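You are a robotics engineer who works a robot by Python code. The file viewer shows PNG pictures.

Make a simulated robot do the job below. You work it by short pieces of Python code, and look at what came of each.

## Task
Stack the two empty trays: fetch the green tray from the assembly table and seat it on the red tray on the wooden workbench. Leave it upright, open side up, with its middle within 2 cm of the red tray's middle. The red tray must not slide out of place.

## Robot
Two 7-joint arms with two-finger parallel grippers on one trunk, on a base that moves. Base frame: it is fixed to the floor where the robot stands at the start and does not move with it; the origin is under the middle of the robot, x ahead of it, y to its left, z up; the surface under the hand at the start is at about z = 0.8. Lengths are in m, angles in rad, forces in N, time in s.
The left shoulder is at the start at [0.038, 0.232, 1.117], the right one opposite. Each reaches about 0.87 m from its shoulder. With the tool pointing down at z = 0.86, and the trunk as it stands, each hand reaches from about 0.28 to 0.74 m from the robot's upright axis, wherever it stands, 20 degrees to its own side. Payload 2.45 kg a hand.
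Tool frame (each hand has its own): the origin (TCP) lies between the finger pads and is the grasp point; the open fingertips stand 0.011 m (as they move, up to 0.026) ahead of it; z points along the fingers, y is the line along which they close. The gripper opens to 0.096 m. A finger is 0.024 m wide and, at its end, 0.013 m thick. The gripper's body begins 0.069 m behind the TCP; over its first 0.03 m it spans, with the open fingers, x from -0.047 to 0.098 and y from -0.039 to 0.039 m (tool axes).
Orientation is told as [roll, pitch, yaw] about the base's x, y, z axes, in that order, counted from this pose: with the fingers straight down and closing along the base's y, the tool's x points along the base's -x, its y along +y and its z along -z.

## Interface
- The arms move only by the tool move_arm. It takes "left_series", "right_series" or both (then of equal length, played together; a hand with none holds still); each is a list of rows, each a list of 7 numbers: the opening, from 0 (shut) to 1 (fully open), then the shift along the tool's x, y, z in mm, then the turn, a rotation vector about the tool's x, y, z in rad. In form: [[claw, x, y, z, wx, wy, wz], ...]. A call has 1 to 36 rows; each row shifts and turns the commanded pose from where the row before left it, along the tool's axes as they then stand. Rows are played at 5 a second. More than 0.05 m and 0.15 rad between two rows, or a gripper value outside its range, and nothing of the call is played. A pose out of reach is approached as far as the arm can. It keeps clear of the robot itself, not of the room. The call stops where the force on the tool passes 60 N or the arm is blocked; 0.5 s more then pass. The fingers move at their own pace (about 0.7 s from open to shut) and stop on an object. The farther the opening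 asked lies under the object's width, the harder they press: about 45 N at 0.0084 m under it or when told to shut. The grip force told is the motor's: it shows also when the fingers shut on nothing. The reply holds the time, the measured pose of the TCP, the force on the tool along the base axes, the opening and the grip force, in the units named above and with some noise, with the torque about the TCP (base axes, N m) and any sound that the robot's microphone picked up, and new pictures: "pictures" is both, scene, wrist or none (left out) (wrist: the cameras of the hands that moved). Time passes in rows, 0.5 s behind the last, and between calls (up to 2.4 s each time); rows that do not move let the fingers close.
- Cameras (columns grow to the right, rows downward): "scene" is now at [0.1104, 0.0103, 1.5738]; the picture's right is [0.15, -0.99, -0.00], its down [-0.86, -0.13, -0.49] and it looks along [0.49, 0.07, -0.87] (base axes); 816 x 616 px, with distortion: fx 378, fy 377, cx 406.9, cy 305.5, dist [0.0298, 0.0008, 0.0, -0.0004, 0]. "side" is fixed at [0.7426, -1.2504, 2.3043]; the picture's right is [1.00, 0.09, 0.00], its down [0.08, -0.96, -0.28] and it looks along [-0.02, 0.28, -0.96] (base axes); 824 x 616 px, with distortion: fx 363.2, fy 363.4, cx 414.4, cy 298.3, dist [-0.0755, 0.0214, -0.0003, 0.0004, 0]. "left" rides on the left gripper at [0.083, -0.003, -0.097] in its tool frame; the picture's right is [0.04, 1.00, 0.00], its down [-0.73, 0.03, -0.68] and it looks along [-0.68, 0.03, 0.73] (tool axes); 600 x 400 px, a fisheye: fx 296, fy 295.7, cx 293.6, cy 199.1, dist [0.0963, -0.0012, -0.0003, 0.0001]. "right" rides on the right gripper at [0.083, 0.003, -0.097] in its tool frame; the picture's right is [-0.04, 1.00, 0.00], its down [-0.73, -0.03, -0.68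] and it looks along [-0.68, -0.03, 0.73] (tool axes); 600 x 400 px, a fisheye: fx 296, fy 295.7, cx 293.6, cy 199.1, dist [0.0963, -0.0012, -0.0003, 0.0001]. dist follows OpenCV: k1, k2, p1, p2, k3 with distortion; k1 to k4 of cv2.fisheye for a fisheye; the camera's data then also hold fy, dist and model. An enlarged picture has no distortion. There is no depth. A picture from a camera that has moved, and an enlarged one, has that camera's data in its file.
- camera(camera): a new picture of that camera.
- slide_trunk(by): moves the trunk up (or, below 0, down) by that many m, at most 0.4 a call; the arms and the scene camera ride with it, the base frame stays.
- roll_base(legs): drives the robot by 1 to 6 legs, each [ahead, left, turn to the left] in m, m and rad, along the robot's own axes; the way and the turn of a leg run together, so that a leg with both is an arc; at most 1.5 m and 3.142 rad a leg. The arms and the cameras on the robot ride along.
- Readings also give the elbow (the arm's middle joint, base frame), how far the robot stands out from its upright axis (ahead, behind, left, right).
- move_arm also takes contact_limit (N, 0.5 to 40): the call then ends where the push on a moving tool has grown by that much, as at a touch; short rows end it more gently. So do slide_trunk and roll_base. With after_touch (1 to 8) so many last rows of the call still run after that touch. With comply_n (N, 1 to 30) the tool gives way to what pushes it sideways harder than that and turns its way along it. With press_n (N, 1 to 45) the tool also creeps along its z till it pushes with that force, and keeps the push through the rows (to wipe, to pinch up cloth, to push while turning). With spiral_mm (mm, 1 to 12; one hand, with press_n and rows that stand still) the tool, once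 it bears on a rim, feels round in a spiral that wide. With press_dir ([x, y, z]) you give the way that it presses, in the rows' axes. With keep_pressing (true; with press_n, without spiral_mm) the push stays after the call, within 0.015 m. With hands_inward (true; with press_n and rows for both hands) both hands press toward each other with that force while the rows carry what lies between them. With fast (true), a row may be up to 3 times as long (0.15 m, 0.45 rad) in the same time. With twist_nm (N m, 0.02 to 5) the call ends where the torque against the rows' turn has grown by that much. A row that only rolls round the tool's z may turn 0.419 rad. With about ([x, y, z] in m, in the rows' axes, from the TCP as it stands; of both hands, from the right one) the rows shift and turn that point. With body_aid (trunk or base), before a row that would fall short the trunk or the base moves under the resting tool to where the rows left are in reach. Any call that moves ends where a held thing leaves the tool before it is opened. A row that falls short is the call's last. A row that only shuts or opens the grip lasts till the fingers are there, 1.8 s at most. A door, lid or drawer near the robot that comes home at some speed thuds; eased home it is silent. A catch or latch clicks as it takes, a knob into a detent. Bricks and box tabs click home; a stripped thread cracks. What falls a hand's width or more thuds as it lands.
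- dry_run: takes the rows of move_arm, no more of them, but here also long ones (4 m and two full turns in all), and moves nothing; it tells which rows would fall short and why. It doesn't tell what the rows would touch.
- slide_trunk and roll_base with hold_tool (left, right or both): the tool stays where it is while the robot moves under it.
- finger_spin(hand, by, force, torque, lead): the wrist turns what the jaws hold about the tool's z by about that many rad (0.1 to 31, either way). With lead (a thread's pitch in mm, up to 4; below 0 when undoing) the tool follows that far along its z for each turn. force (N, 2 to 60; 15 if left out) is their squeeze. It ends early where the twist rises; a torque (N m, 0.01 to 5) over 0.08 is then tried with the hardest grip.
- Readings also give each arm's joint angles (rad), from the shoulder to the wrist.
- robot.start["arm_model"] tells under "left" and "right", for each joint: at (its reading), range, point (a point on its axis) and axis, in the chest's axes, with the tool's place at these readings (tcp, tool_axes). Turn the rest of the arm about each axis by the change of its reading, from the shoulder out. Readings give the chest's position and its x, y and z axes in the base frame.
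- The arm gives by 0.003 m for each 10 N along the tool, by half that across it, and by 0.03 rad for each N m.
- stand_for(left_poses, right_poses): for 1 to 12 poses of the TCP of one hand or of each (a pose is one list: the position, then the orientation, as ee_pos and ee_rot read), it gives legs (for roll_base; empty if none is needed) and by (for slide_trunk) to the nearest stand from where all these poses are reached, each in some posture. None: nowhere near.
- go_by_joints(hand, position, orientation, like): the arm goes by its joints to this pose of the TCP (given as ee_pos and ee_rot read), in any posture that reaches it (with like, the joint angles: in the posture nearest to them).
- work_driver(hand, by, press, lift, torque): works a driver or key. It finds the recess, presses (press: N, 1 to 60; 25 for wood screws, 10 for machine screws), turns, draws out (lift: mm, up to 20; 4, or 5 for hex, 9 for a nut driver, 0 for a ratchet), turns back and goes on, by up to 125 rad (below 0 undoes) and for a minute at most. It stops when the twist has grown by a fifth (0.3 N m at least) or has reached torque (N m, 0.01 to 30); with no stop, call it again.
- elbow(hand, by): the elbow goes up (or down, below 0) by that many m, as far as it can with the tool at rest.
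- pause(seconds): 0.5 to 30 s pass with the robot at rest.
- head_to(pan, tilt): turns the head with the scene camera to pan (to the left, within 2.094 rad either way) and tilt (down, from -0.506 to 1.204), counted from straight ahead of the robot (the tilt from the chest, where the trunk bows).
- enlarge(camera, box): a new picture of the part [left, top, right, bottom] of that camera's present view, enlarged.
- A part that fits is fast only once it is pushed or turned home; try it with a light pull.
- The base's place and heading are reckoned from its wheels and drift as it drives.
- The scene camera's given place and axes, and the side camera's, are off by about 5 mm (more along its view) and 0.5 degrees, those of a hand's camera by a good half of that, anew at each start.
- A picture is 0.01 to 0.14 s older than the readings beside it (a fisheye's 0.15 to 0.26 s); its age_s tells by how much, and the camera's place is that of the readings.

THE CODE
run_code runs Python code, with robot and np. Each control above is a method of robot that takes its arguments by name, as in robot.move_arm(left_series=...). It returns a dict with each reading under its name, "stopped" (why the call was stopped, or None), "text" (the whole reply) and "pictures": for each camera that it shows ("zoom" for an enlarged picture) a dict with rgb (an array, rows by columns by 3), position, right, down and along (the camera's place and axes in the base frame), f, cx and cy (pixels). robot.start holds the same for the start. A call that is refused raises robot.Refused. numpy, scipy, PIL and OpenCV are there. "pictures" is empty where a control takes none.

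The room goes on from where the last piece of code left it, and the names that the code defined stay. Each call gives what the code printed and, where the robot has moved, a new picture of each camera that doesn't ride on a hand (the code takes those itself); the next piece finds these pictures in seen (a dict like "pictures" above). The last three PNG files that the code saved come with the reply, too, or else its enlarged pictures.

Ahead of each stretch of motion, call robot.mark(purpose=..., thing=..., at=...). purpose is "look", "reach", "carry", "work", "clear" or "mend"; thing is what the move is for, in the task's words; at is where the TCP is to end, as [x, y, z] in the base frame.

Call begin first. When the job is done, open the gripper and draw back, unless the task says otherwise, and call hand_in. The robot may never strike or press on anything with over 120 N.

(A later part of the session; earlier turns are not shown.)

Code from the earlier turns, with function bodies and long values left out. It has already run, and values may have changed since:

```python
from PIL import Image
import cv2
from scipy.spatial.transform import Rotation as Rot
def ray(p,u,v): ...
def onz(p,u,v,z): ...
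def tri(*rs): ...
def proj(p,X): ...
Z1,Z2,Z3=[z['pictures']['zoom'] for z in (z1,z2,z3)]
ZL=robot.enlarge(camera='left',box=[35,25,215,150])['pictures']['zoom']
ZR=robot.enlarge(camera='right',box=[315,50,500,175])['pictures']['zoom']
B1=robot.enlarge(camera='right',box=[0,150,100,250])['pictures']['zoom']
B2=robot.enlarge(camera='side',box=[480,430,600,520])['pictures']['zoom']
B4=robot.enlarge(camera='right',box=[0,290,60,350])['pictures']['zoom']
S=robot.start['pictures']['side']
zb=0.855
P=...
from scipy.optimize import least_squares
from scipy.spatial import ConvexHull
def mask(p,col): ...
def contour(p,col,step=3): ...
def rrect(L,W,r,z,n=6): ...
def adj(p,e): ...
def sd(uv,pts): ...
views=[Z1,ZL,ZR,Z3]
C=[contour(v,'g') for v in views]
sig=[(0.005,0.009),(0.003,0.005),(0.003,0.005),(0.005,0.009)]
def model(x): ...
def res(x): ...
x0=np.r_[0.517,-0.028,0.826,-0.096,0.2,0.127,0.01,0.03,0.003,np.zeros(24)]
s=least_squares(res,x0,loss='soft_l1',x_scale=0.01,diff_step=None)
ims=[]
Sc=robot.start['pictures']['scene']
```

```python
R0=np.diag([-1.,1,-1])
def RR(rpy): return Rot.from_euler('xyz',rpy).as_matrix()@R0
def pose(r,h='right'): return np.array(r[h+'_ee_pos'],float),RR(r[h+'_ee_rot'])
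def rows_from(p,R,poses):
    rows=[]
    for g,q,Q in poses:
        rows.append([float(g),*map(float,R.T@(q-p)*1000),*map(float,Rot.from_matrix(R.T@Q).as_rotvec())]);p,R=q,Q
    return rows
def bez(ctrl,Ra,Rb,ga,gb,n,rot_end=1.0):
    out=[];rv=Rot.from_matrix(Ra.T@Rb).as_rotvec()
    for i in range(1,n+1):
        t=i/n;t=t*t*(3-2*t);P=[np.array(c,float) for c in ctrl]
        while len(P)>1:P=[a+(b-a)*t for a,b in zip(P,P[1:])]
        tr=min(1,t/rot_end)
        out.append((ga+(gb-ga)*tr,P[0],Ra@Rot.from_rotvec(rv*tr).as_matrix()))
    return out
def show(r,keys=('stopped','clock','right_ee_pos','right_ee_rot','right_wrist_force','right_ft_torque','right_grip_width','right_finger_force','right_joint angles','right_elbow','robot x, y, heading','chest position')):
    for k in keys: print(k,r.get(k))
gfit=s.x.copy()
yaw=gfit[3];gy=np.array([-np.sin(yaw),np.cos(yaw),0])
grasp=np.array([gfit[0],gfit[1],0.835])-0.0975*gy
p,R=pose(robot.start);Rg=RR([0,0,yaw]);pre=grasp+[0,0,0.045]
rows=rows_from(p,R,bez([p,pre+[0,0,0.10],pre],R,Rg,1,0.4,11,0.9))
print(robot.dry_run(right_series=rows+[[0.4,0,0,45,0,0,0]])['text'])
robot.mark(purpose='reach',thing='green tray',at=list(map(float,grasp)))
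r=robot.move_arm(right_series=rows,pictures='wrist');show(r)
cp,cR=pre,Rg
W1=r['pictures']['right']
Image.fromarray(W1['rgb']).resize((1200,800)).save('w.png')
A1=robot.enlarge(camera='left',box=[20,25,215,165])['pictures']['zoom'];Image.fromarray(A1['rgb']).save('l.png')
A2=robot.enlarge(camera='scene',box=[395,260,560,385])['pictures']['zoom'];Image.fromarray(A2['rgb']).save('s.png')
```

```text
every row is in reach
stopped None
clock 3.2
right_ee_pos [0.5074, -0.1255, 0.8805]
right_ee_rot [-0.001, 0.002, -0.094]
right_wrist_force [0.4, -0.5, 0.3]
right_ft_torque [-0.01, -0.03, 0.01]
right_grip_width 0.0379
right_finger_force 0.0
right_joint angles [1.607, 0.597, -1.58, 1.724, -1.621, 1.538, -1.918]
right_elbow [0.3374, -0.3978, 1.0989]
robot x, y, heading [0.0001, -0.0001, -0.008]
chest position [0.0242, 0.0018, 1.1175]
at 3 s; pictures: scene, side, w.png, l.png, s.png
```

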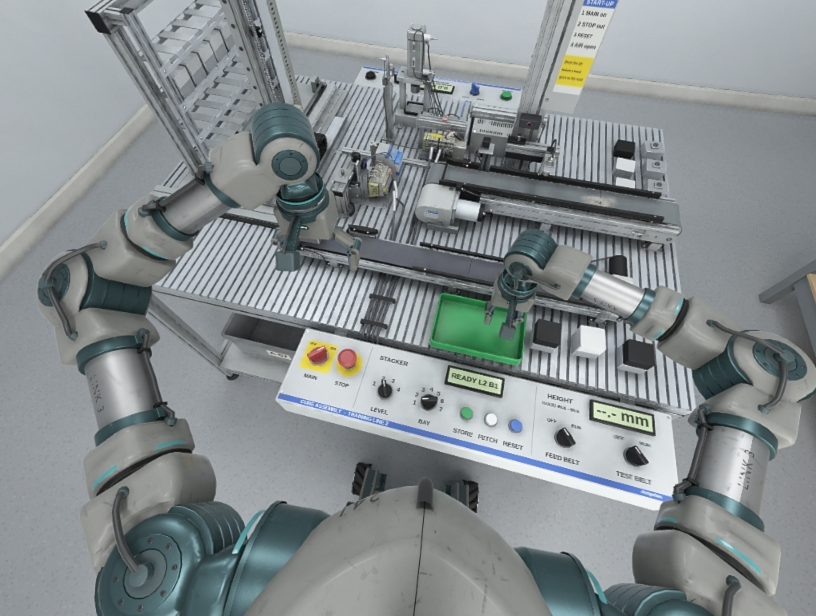

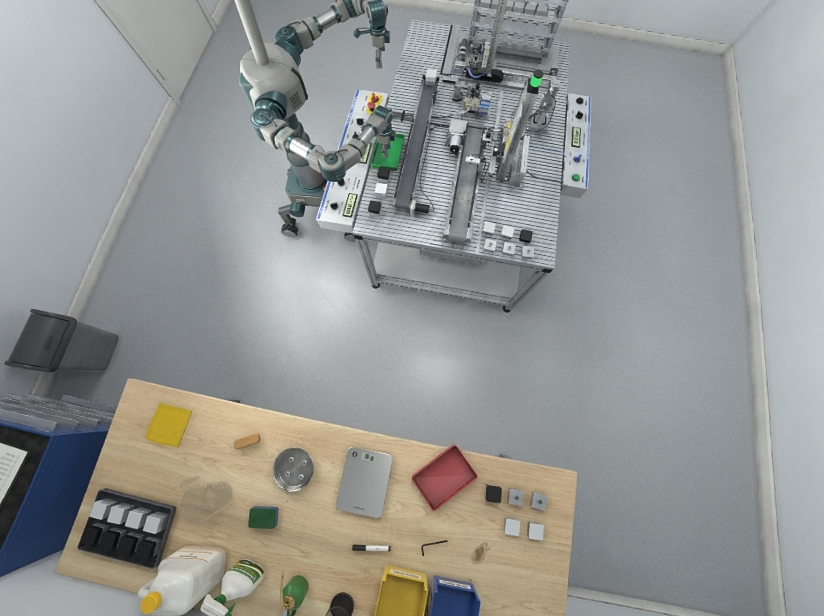

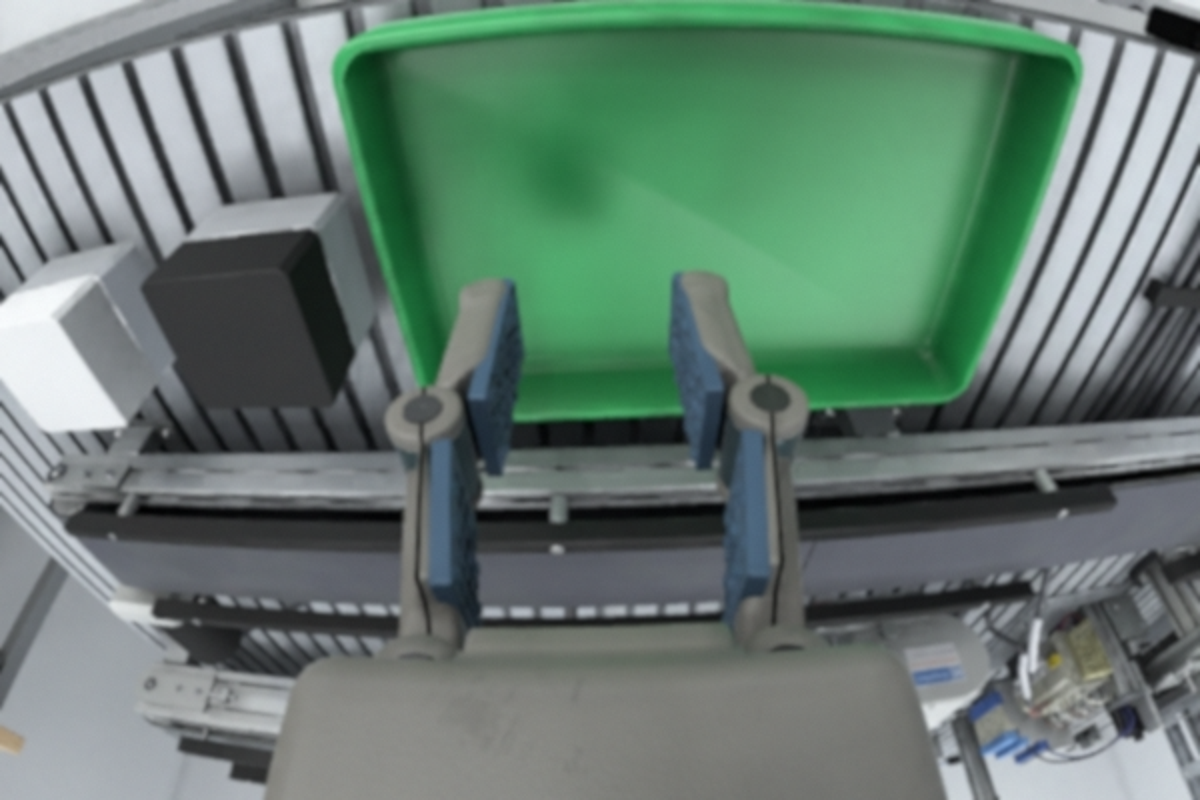

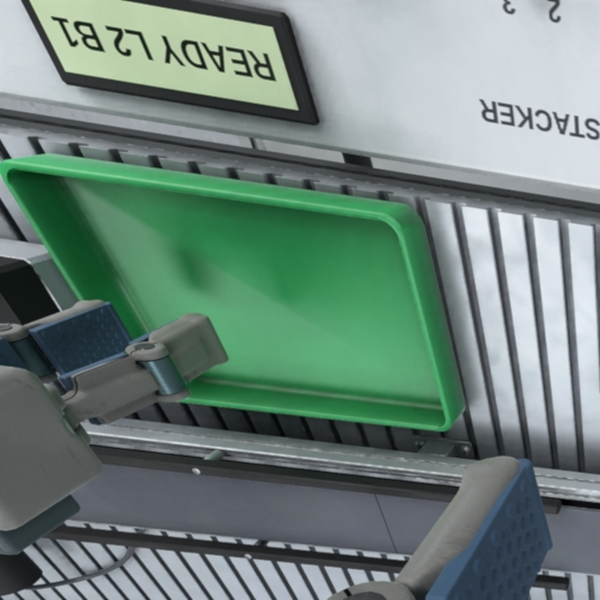

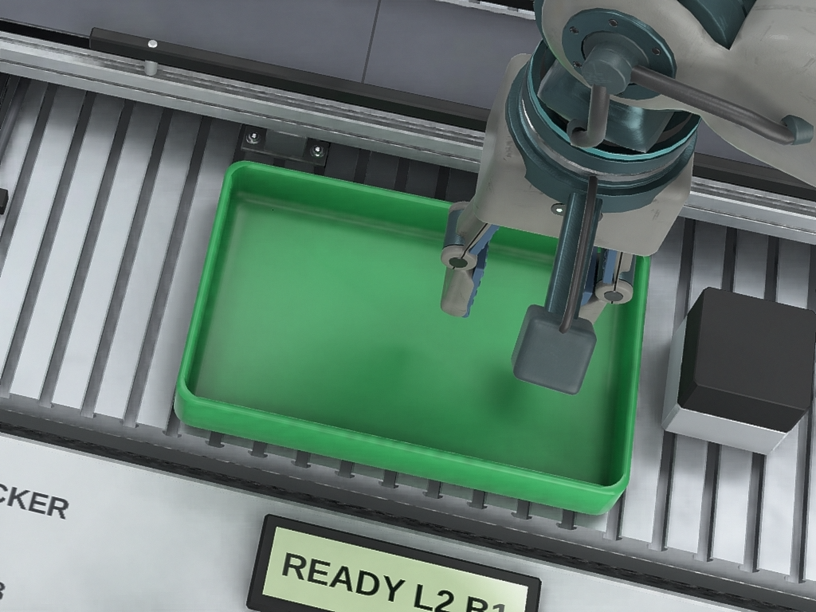

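```python
print(r['text'])
W2=robot.camera(camera='right')['pictures']['right']
A3=robot.enlarge(camera='side',box=[345,110,450,200])['pictures']['zoom']
A2b=robot.enlarge(camera='scene',box=[395,260,560,385])['pictures']['zoom']
print('change',np.abs(mask(A2,'g').astype(int)-mask(A2b,'g')).sum())
def pinhole(p,pts):
    q={k:p[k] for k in('position','right','down','along','f','cx','cy')}
    return q,proj(q,np.array([sum(ray(p,*u)) for u in pts]))
def rawcontour(p,col,step=3):
    m=mask(p,col)
    c=max(cv2.findContours(m,cv2.RETR_EXTERNAL,cv2.CHAIN_APPROX_NONE)[0],key=cv2.contourArea)[::step,0]
    H,W=m.shape
    c=np.array([q for q in c if 1<q[0]<W-2 and 1<q[1]<H-2],float)
    q,uv=pinhole(p,c)
    return q,uv[sd(uv,uv)>-3]
v2=[rawcontour(v,'g') for v in (A2b,A1,W2,A3)]
def res2(x):
    o=[res(x[:33])];y=x[:9].copy();y[[0,1,3]]=x[33:36];M=model(y)
    for i,(v,c) in enumerate(v2):
        o.append((sd(proj(adj(v,x[9+6*i:15+6*i]),M),c)+0.5)/4)
    return np.concatenate(o)
s2=least_squares(res2,np.r_[gfit,0.51,-0.085,-0.096],loss='soft_l1',x_scale=0.01)
print(s2.x[:9],s2.x[33:],s2.x[9:33].reshape(4,6),np.std(s2.fun)*4)
E={k:s2.x[9+6*i:15+6*i] for i,k in enumerate(('scene','left','right','side'))}
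print('cube top',[tri(ray(adj(A2,E['scene']),*a),ray(adj(W1,E['right']),b[0]/2,b[1]/2)) for a,b in [((678,402),(316,230)),((707,289),(333,405))]])
print('finger tip',tri(ray(adj(A2,E['scene']),444,312),ray(adj(W1,E['right']),724/2,276/2),ray(adj(A1,E['left']),207,317)))
Z2b=robot.enlarge(camera='side',box=[395,430,505,520])['pictures']['zoom']
```

```text
clock: 3.2
left_ee_pos: [0.4557, 0.2079, 1.0838]
left_ee_rot: [0.0, 0.002, -0.001]
left_wrist_force: [0.8, 0.0, -0.1]
left_ft_torque: [-0.01, -0.03, 0.0]
left_grip_width: 0.0964
left_finger_force: 0.0
left_joint angles: [1.749, 0.77, -1.152, 1.836, 1.773, -2.012, 1.126]
left_elbow: [0.3005, 0.4498, 1.1495]
right_ee_pos: [0.5074, -0.1255, 0.8805]
right_ee_rot: [-0.001, 0.002, -0.094]
right_wrist_force: [0.4, -0.5, 0.3]
right_ft_torque: [-0.01, -0.03, 0.01]
right_grip_width: 0.0379
right_finger_force: 0.0
right_joint angles: [1.607, 0.597, -1.58, 1.724, -1.621, 1.538, -1.918]
right_elbow: [0.3374, -0.3978, 1.0989]
right joints allow a turn about the tool's z of: [4.887, -1.047]
trunk travel left (down, up): [-0.286, 0.281]
robot x, y, heading: [0.0001, -0.0001, -0.008]
stands out: [0.557, 0.276, 0.529, 0.465]
chest position: [0.0242, 0.0018, 1.1175]
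chest axes: [[0.9956, 0.0, -0.0934], [0.0, 1.0, -0.0005], [0.0934, 0.0005, 0.9956]]
head pan, tilt: [0.148, 1.051]
change 103
[ 0.5162 -0.0284  0.8301 -0.0991  0.199   0.131   0.011   0.0268  0.0016] [ 0.5065 -0.0886 -0.0868] [[-0.0028  0.0045 -0.0009 -0.003  -0.0082  0.0017]
 [ 0.0039 -0.0009 -0.0008 -0.006   0.003  -0.0015]
 [-0.0031 -0.0016 -0.0001  0.0038 -0.0019 -0.0059]
 [ 0.0019  0.0037  0.0041 -0.009   0.0018  0.0013]] 0.7855029417420067
cube top [(array([ 0.4842, -0.205 ,  0.8256]), [0.0005, 0.0005]), (array([ 0.5307, -0.2115,  0.8494]), [0.0006, 0.0006])]
finger tip (array([ 0.4984, -0.0945,  0.8558]), [0.0017, 0.0012, 0.0007])
at 3 s; pictures: 020_zoom.png, 021_zoom.png, 022_zoom.png
```

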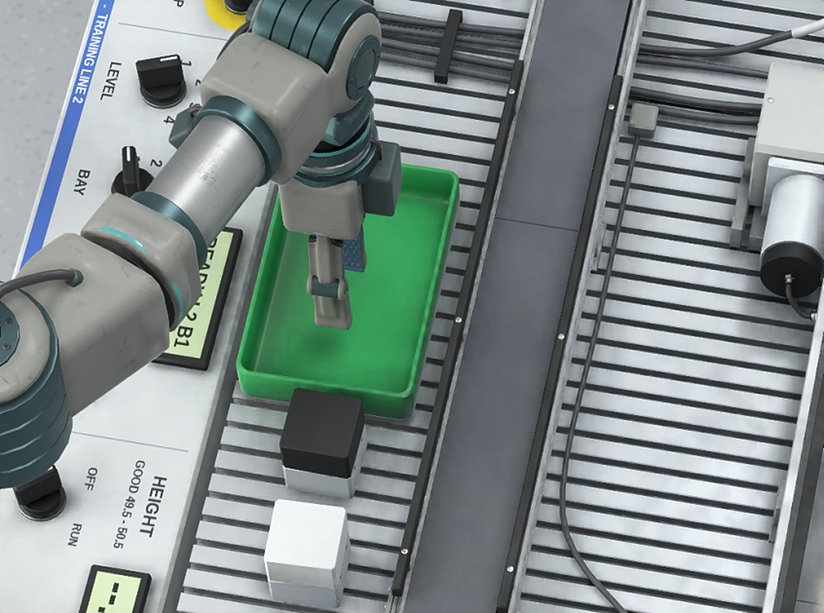

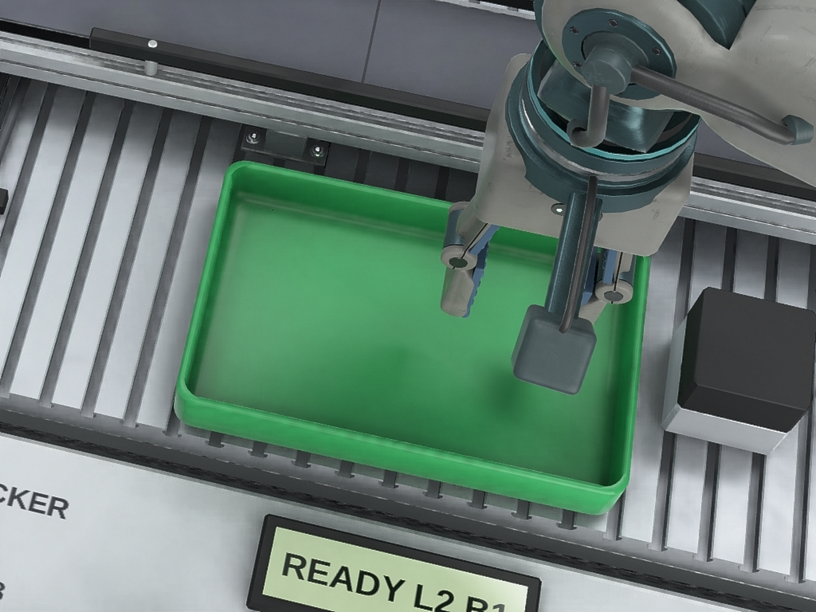

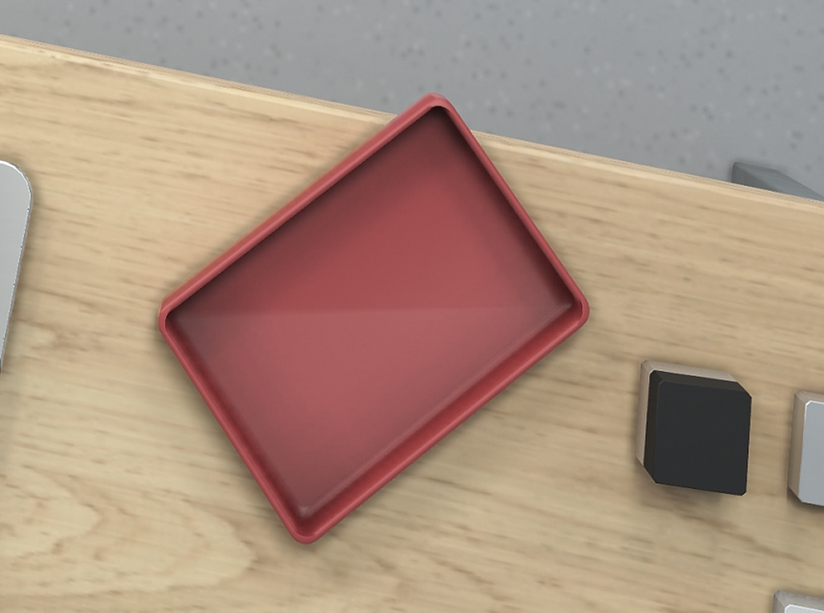

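```python
def trap(n,k=2):
    w=np.minimum(np.minimum(np.arange(1,n+1),np.arange(n,0,-1)),k+1).astype(float)
    return np.cumsum(w)/w.sum()
def path(ctrl,Ra,Rb,ga,gb,ts):
    out=[];rv=Rot.from_matrix(Ra.T@Rb).as_rotvec()
    for t in ts:
        P=[np.array(c,float) for c in ctrl]
        while len(P)>1:P=[a+(b-a)*t for a,b in zip(P,P[1:])]
        out.append((ga+(gb-ga)*t,P[0],Ra@Rot.from_rotvec(rv*t).as_matrix()))
    return out
gc=s2.x[33:35];yaw=s2.x[35];gx=np.array([np.cos(yaw),np.sin(yaw),0])
grasp=np.array([*gc,0.835])-0.063*gx
Rg=RR([0,0,yaw-np.pi/2]);pre=grasp+[0,0,0.035]
rows=rows_from(cp,cR,path([cp,pre+[0,0,0.015],pre],cR,Rg,0.4,0.35,trap(13)))
d=robot.dry_run(right_series=rows+[[0.35,0,0,35,0,0,0],[0,0,0,-170,0,0,0]])['text'];print(d,grasp)
if 'every row' in d:
    robot.mark(purpose='reach',thing='green tray',at=list(map(float,grasp)))
    r=robot.move_arm(right_series=rows,pictures='wrist');show(r)
    cp,cR=pre,Rg
    W3=robot.camera(camera='right')['pictures']['right']
    Image.fromarray(W3['rgb']).resize((1200,800)).save('w.png')
    A1=robot.enlarge(camera='left',box=[10,15,205,155])['pictures']['zoom'];Image.fromarray(A1['rgb']).save('l.png')
    A3=robot.enlarge(camera='side',box=[345,110,450,200])['pictures']['zoom'];Image.fromarray(A3['rgb']).save('s.png')
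```

```text
every row is in reach [ 0.4437 -0.0831  0.835 ]
stopped None
clock 6.3
right_ee_pos [0.4422, -0.081, 0.8693]
right_ee_rot [0.002, -0.004, -1.66]
right_wrist_force [-0.2, 0.2, 0.0]
right_ft_torque [0.01, 0.01, 0.01]
right_grip_width 0.0352
right_finger_force 0.1
right_joint angles [1.566, 0.552, -1.571, 1.923, -1.669, 1.555, -0.11]
right_elbow [0.3455, -0.3869, 1.0877]
robot x, y, heading [0.0001, -0.0001, -0.008]
chest position [0.0239, -0.0001, 1.1172]
at 6 s; pictures: scene, side, w.png, l.png, s.png
```

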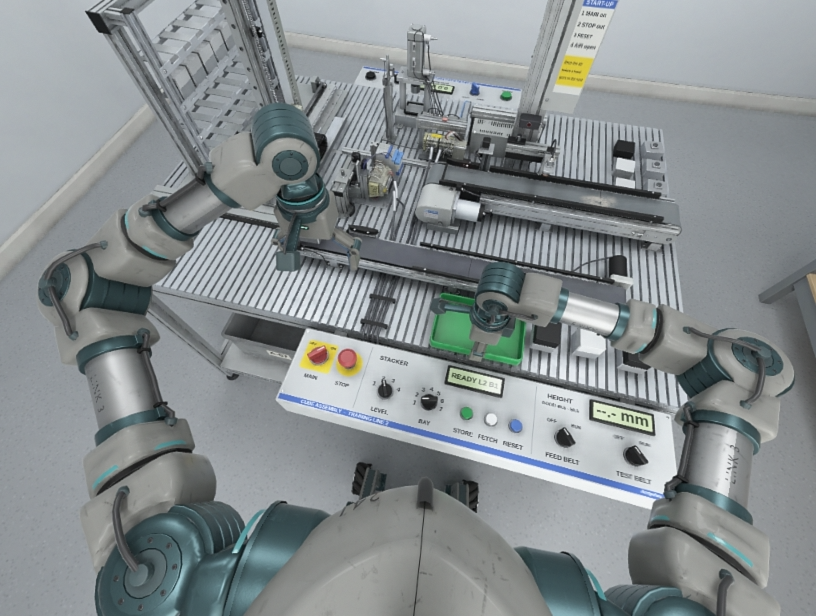

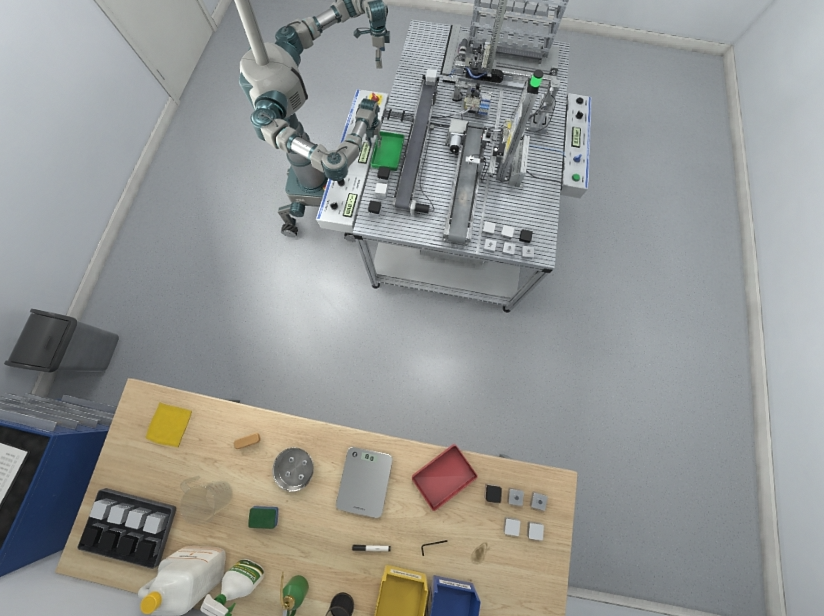

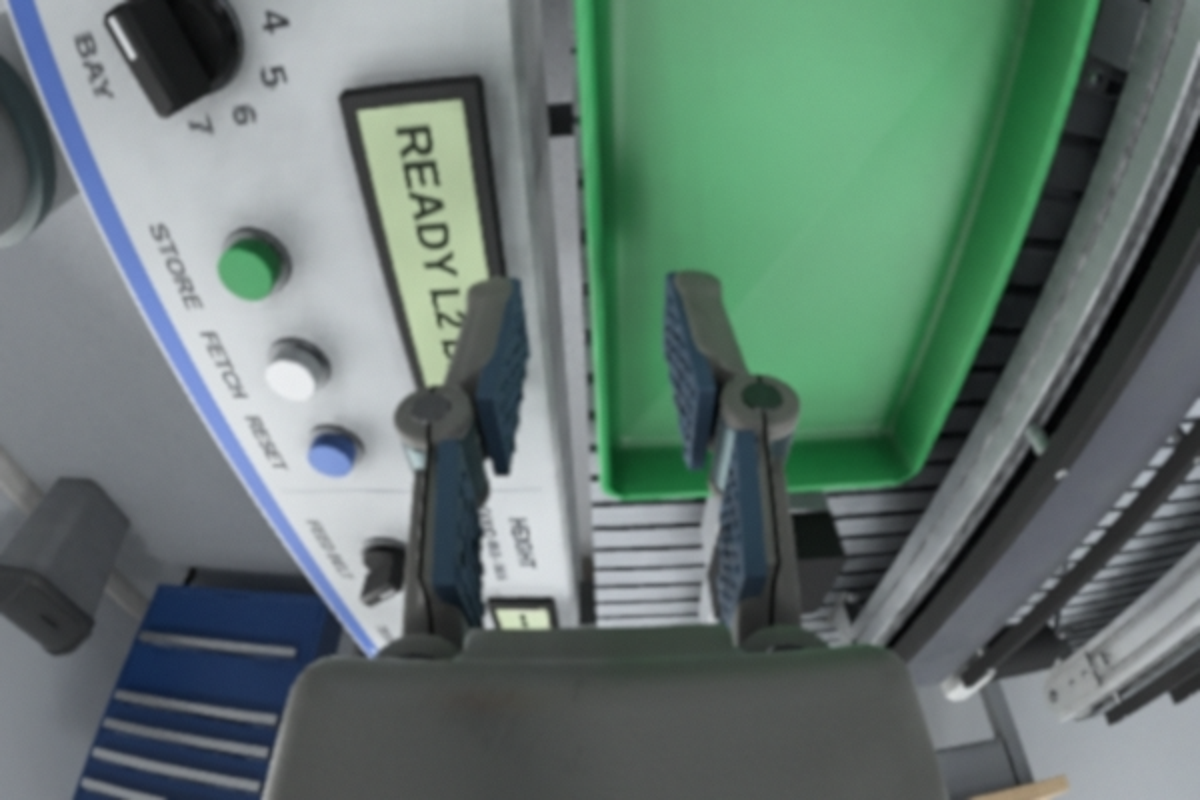

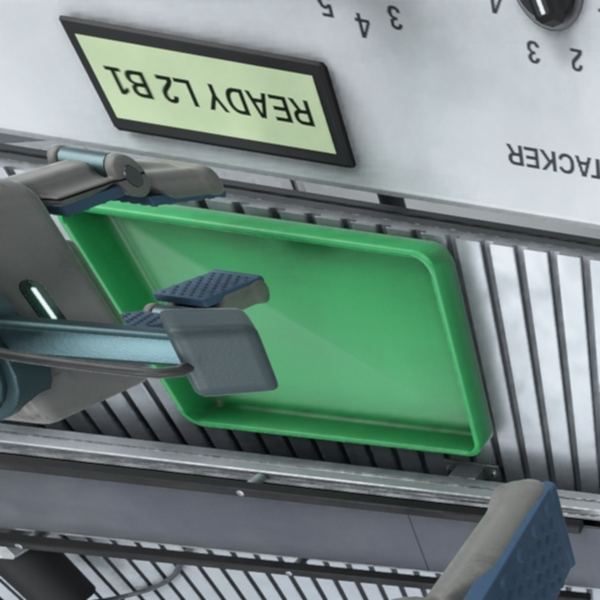

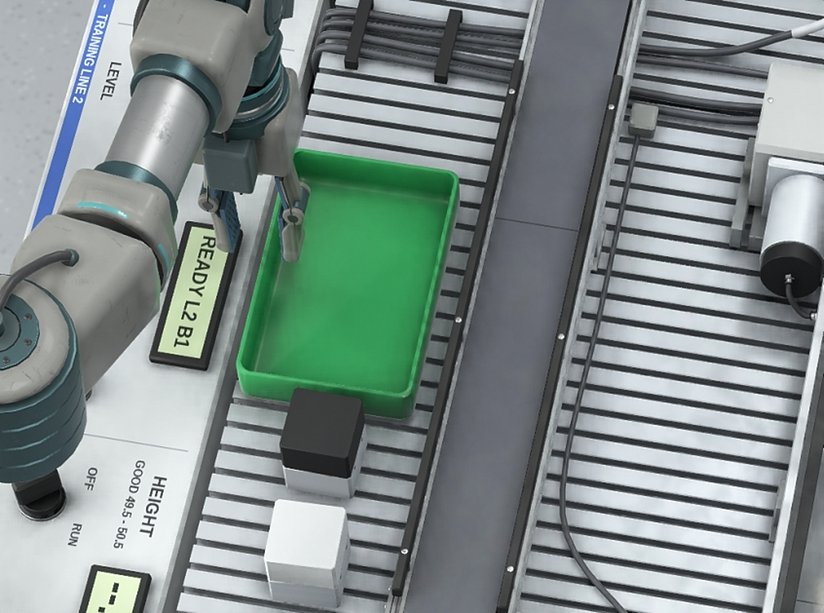

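```python
robot.mark(purpose='reach',thing='green tray',at=list(map(float,grasp)))
rows=[[0.33,-0.4,0.1,8,0,0,0],[0.30,-0.5,0.2,12,0,0,0],[0.26,-0.4,0.1,10,0,0,0],[0.22,-0.2,0,5,0,0,0],[0.1,0,0,0,0,0,0],[0,0,0,0,0,0,0]]
r=robot.move_arm(right_series=rows);show(r)
rg=r
W4=robot.camera(camera='right')['pictures']['right']
Image.fromarray(W4['rgb']).resize((1200,800)).save('w.png')
A1=robot.enlarge(camera='left',box=[10,15,205,155])['pictures']['zoom'];Image.fromarray(A1['rgb']).save('l.png')
A3=robot.enlarge(camera='side',box=[345,110,450,200])['pictures']['zoom'];Image.fromarray(A3['rgb']).save('s.png')
```

```text
stopped None
clock 8.3
right_ee_pos [0.4424, -0.086, 0.8358]
right_ee_rot [0.002, 0.0, -1.659]
right_wrist_force [-0.4, -0.6, 0.4]
right_ft_torque [0.05, -0.04, 0.01]
right_grip_width 0.0041
right_finger_force 42.5
right_joint angles [1.527, 0.559, -1.625, 1.913, -1.726, 1.491, -0.117]
right_elbow [0.3433, -0.3886, 1.075]
robot x, y, heading [0.0001, -0.0001, -0.008]
chest position [0.0237, 0.001, 1.116]
at 8 s; pictures: scene, side, w.png, l.png, s.png
```

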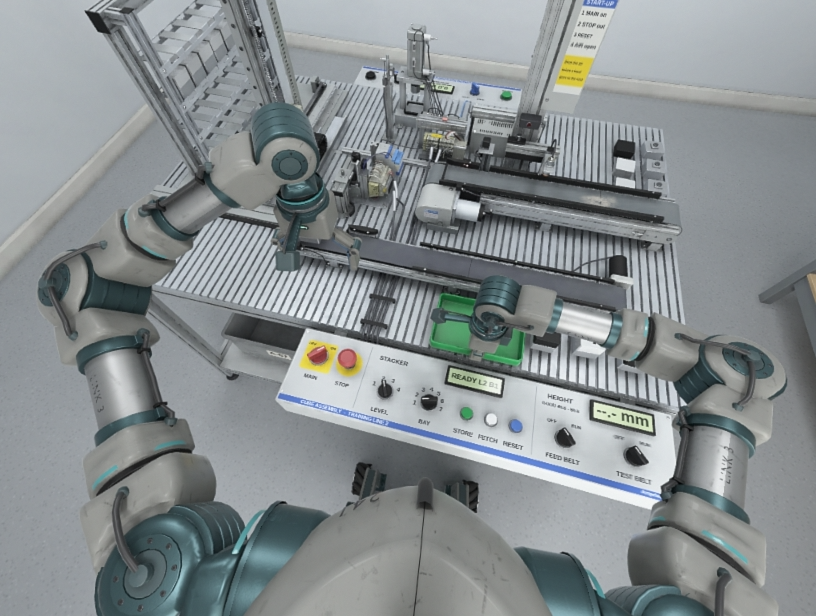

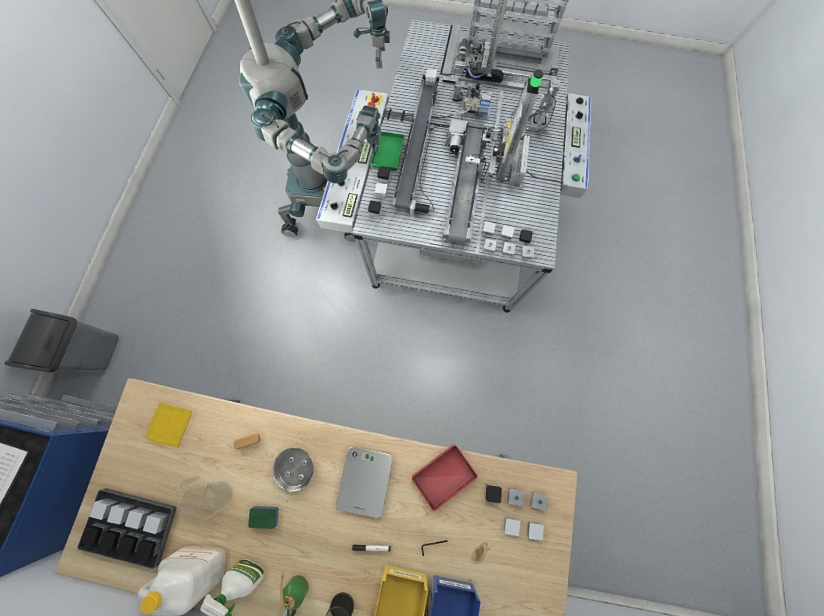

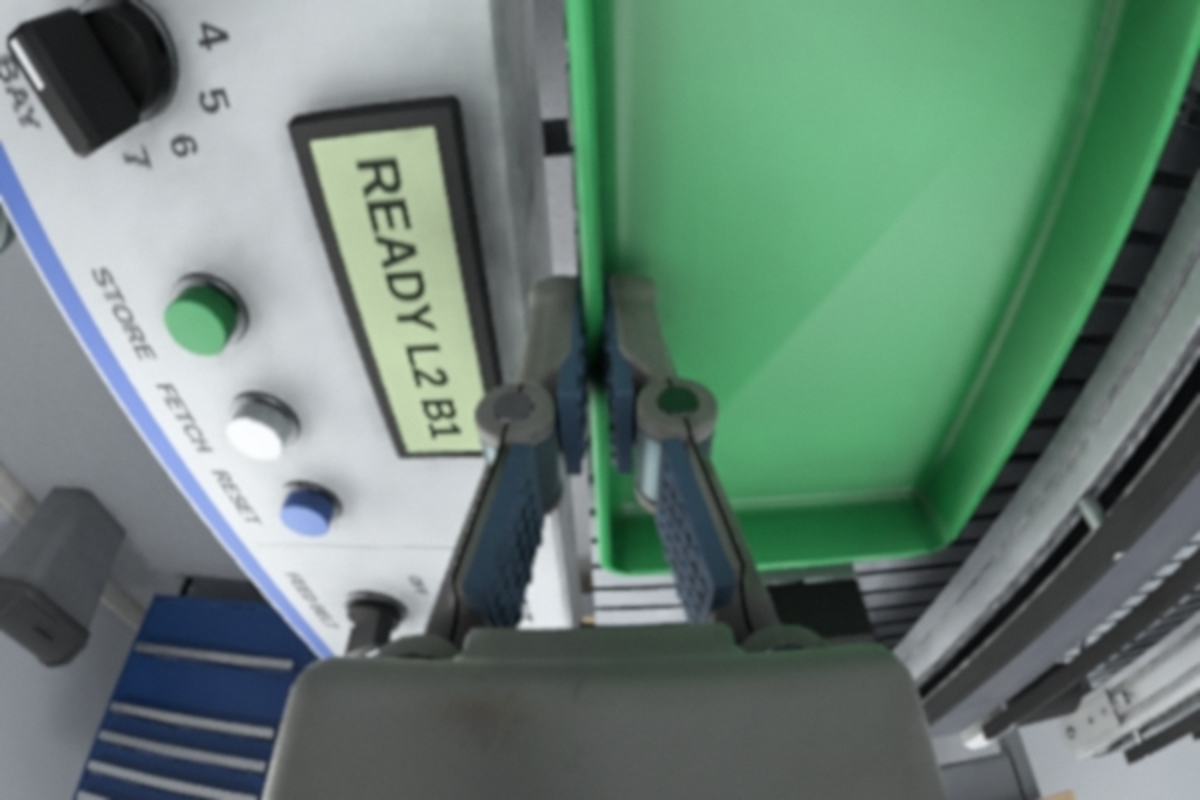

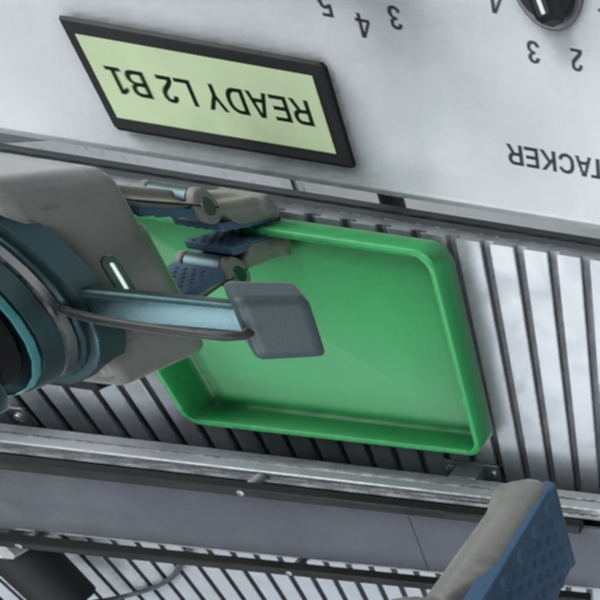

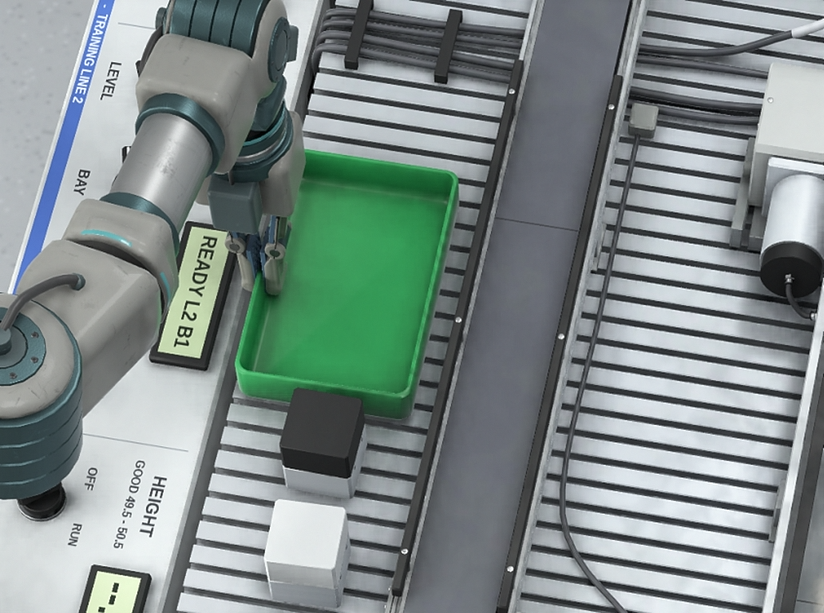

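```python
p,R=pose(r);tgt=np.array([0.435,-0.083,1.02])
robot.mark(purpose='carry',thing='green tray',at=list(map(float,tgt)))
rows=rows_from(p,R,bez([p,tgt],R,R,0,0,8))
r=robot.move_arm(right_series=rows);show(r);print(r['stands out'])
W5=robot.camera(camera='right')['pictures']['right']
Image.fromarray(W5['rgb']).resize((1200,800)).save('w.png')
L5=robot.camera(camera='left')['pictures']['left'];Image.fromarray(L5['rgb']).resize((1200,800)).save('l.png')
A3=robot.enlarge(camera='side',box=[330,80,450,180])['pictures']['zoom'];Image.fromarray(A3['rgb']).save('s.png')
```

```text
stopped None
clock 10.4
right_ee_pos [0.4383, -0.0818, 1.0205]
right_ee_rot [0.0, -0.002, -1.659]
right_wrist_force [0.3, -1.0, -1.3]
right_ft_torque [-0.01, 0.1, -0.03]
right_grip_width 0.0041
right_finger_force 42.8
right_joint angles [1.798, 0.536, -1.398, 1.892, -1.382, 1.761, -0.096]
right_elbow [0.345, -0.384, 1.1654]
robot x, y, heading [0.0001, -0.0001, -0.008]
chest position [0.0238, 0.001, 1.116]
[0.507, 0.276, 0.529, 0.447]
at 10 s; pictures: scene, side, w.png, l.png, s.png
```

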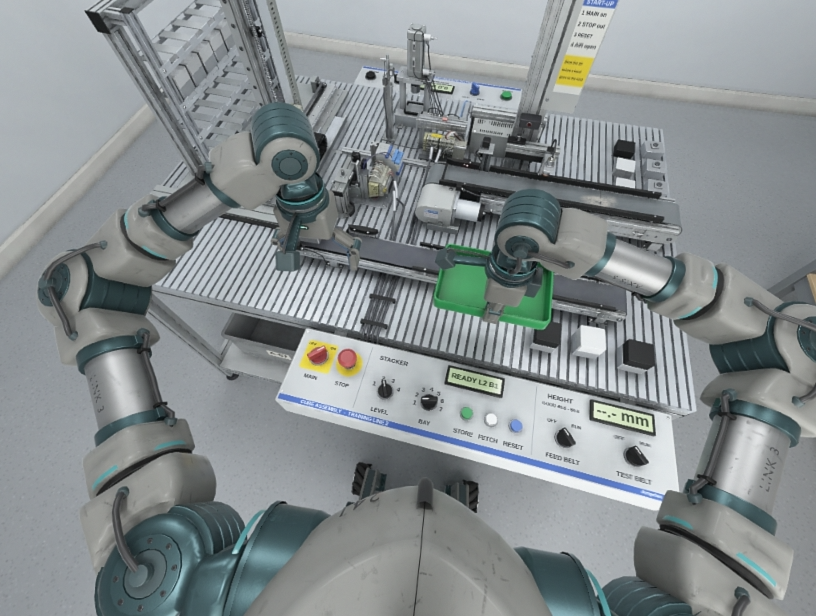

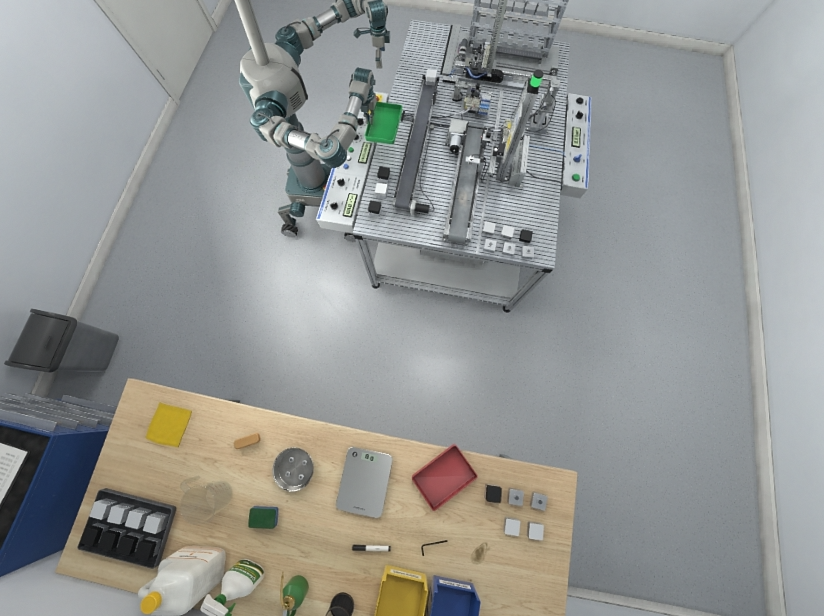

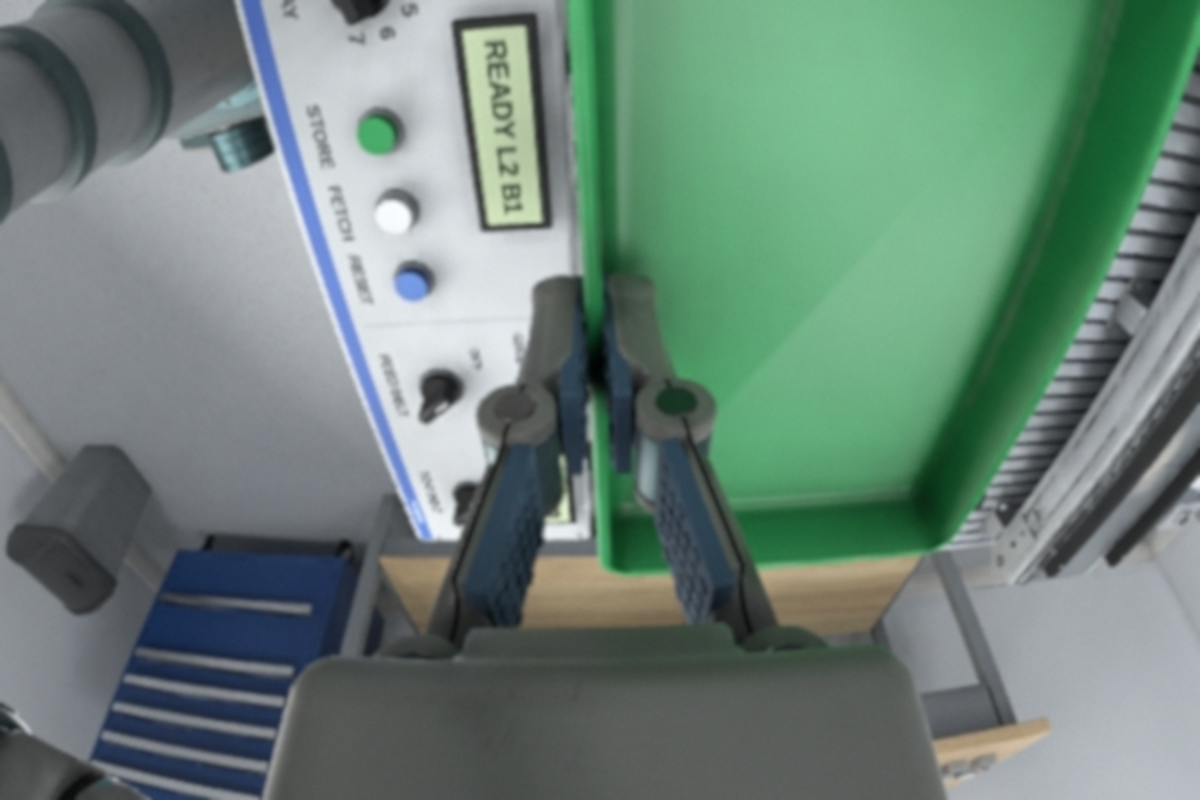

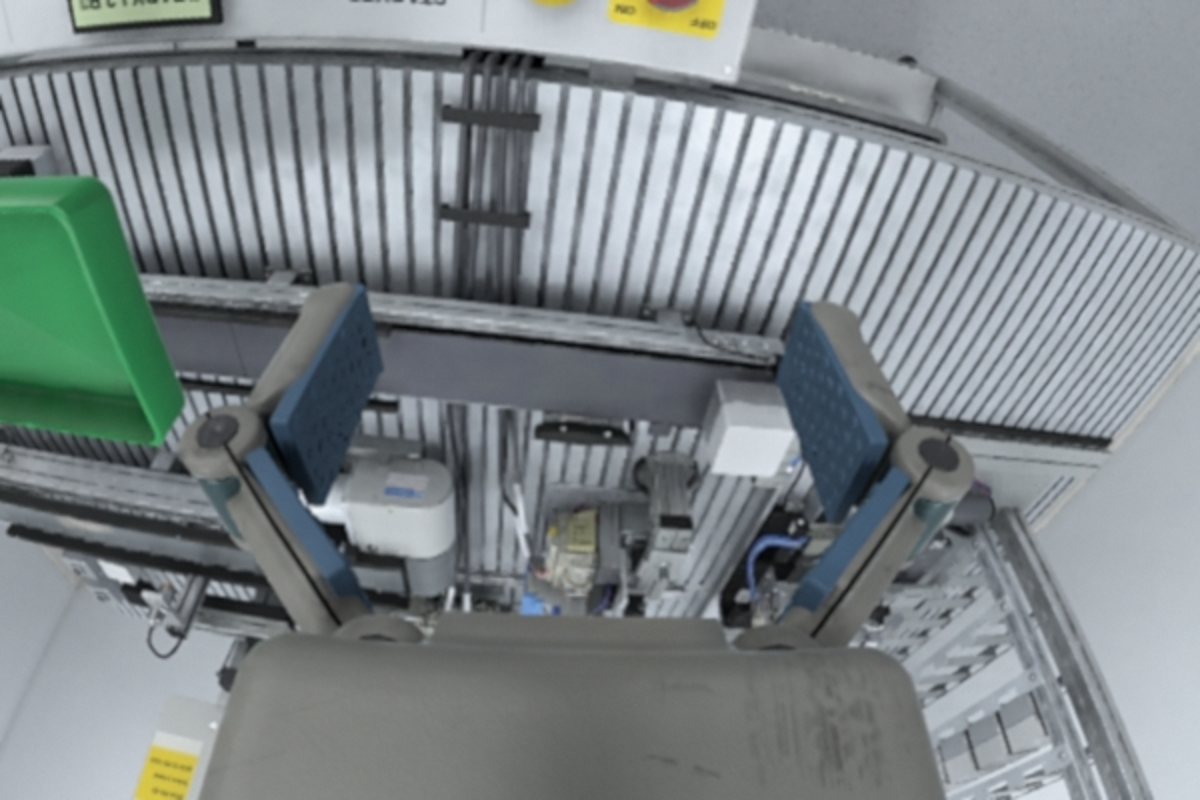

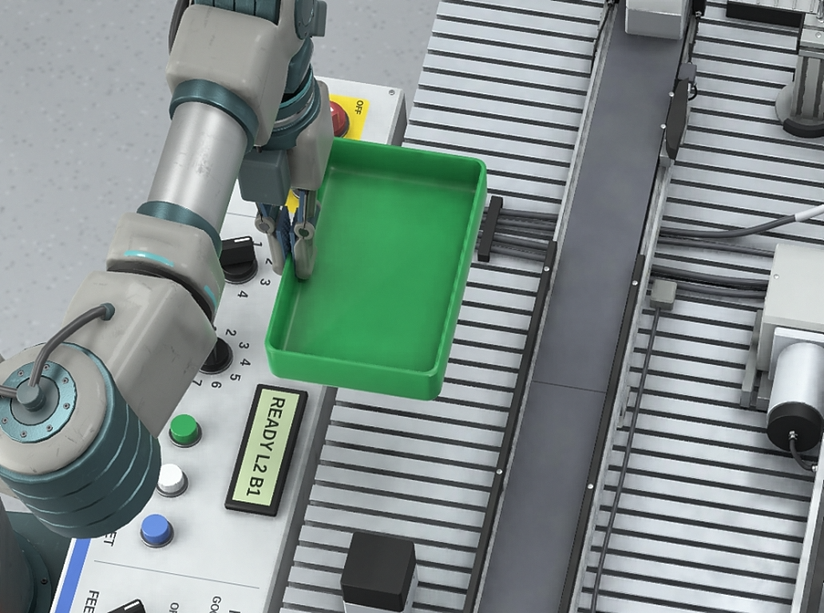

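```python
rl=r
def R2(a): return np.array([[np.cos(a),-np.sin(a)],[np.sin(a),np.cos(a)]])
def Vm(t): return np.eye(2) if abs(t)<1e-6 else np.array([[np.sin(t),np.cos(t)-1],[1-np.cos(t),np.sin(t)]])/t
def leg(a,b):
    t=b[2]-a[2];d=np.linalg.solve(Vm(t),R2(-a[2])@(np.array(b[:2])-a[:2]));return [float(d[0]),float(d[1]),float(t)]
def run(a,l,s): return np.r_[a[:2]+R2(a[2])@Vm(l[2]*s)@(np.array(l[:2])*s),a[2]+l[2]*s]
TU=R2(-0.096)
def uv(u,v,h): return np.r_[TU@[u,v],np.radians(h)]
foot=np.array([0.42,-0.53]);panel=np.array([0.214,-0.465])
def clear(q):
    f=np.abs(R2(-q[2])@(foot-q[:2]))-[0.276,0.23];cf=np.linalg.norm(np.maximum(f,0))-0.035
    cor=np.array([TU.T@(q[:2]+R2(q[2])@[a*0.276,b*0.23]) for a in(1,-1) for b in(1,-1)])
    ct=min(np.linalg.norm(np.maximum([0.44-c[0],-0.51-c[1]],0)) for c in cor)
    u=TU.T@q[:2]
    return [min(cf,ct),cor[:,1].min()+1.37,np.linalg.norm(np.maximum([0.25-u[0],-0.445-u[1]],0)),u[1]+1.31]
st=np.array(r['robot x, y, heading'])
for wps in ([uv(-0.04,-0.68,-5.5),uv(0.20,-0.95,-45),uv(0.66,-0.94,-50)],
            [uv(-0.03,-0.72,-5.5),uv(0.22,-0.93,-5.5),uv(0.68,-0.94,-50)],
            [uv(0.0,-0.94,-5.5),uv(0.68,-0.94,-45)],
            [uv(0.0,-0.94,-5.5),uv(0.62,-0.94,-30)],
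            [uv(-0.1,-0.62,-25),uv(0.15,-0.95,-95.5),uv(1.07,-0.94,-95.5)]):
    a=st
    for w in wps:
        l=leg(a,w);print(np.round(l,3),np.min([clear(run(a,l,t)) for t in np.linspace(0,1,30)],0));a=w
    print(' red in robot frame',R2(-a[2])@([0.874,-1.503]-a[:2]),a)
```

```text
[-0.07  -0.678 -0.088] [0.1447 0.46   0.2499 0.63  ]
[ 0.323 -0.176 -0.689] [0.0966 0.067  0.3566 0.36  ]
[ 0.335  0.315 -0.087] [0.0601 0.067  0.4937 0.36  ]
 red in robot frame [ 0.5836 -0.0887] [ 0.5669 -0.9989 -0.8727]
[-0.062 -0.718 -0.088] [0.1447 0.42   0.2499 0.59  ]
[ 0.25 -0.21  0.  ] [0.1095 0.21   0.3907 0.38  ]
[ 0.441  0.169 -0.777] [0.0377 0.0725 0.4446 0.37  ]
 red in robot frame [ 0.5693 -0.1027] [ 0.5868 -1.0009 -0.8727]
[-0.041 -0.939 -0.088] [0.1362 0.2    0.2397 0.37  ]
[ 0.653  0.234 -0.689] [0.0423 0.077  0.4359 0.37  ]
 red in robot frame [ 0.5582 -0.152 ] [ 0.5868 -1.0009 -0.7854]
[-0.041 -0.939 -0.088] [0.1362 0.2    0.2397 0.37  ]
[ 0.611  0.133 -0.428] [0.094  0.1063 0.4618 0.37  ]
 red in robot frame [ 0.5544 -0.2664] [ 0.527  -0.9951 -0.5236]
[-0.021 -0.632 -0.428] [0.1447 0.4411 0.2478 0.69  ]
[ 0.441  0.015 -1.23 ] [0.1358 0.144  0.3323 0.36  ]
[-0.01  0.92  0.  ] [0.1458 0.144  0.495  0.36  ]
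 red in robot frame [ 0.4723 -0.056 ] [ 0.975  -1.0382 -1.6668]
at 10 s; pictures: none, as the robot has not moved
```

```python
w1,w2,w3=uv(-0.08,-0.62,-25),uv(0.17,-0.94,-95.5),uv(1.07,-0.935,-95.5)
robot.mark(purpose='carry',thing='green tray',at=[0.833,-1.455,0.92])
r=robot.roll_base(legs=[leg(st,w1),leg(w1,w2)]);print(r['text'],w2)
W6=robot.camera(camera='right')['pictures']['right']
Image.fromarray(W6['rgb']).resize((1200,800)).save('w.png')
```

```text
clock: 16.9
left_ee_pos: [0.2521, -1.4156, 1.0833]
left_ee_rot: [-0.001, 0.001, -1.654]
left_wrist_force: [-0.1, 0.6, -1.1]
left_ft_torque: [-0.06, -0.01, -0.05]
left_grip_width: 0.0964
left_finger_force: 0.0
left_joint angles: [1.751, 0.77, -1.152, 1.838, 1.773, -2.014, 1.127]
left_elbow: [0.5077, -1.2805, 1.1562]
right_ee_pos: [-0.0361, -1.3717, 1.0225]
right_ee_rot: [0.0, -0.001, 2.973]
right_wrist_force: [0.3, 0.1, -0.9]
right_ft_torque: [0.07, 0.03, 0.0]
right_grip_width: 0.0041
right_finger_force: 42.9
right_joint angles: [1.799, 0.536, -1.398, 1.895, -1.381, 1.761, -0.094]
right_elbow: [-0.3246, -1.2562, 1.1667]
trunk travel left (down, up): [-0.285, 0.282]
robot x, y, heading: [0.082, -0.9453, -1.656]
stands out: [0.506, 0.301, 0.529, 0.447]
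chest position: [0.0804, -0.9673, 1.117]
chest axes: [[-0.0811, -0.9923, -0.0933], [0.9967, -0.0814, -0.0005], [-0.0071, -0.093, 0.9956]]
head pan, tilt: [0.148, 1.051]
cut short: leg 2 [ 0.0791 -0.952  -1.6668]
at 17 s; pictures: scene, side, w.png
```

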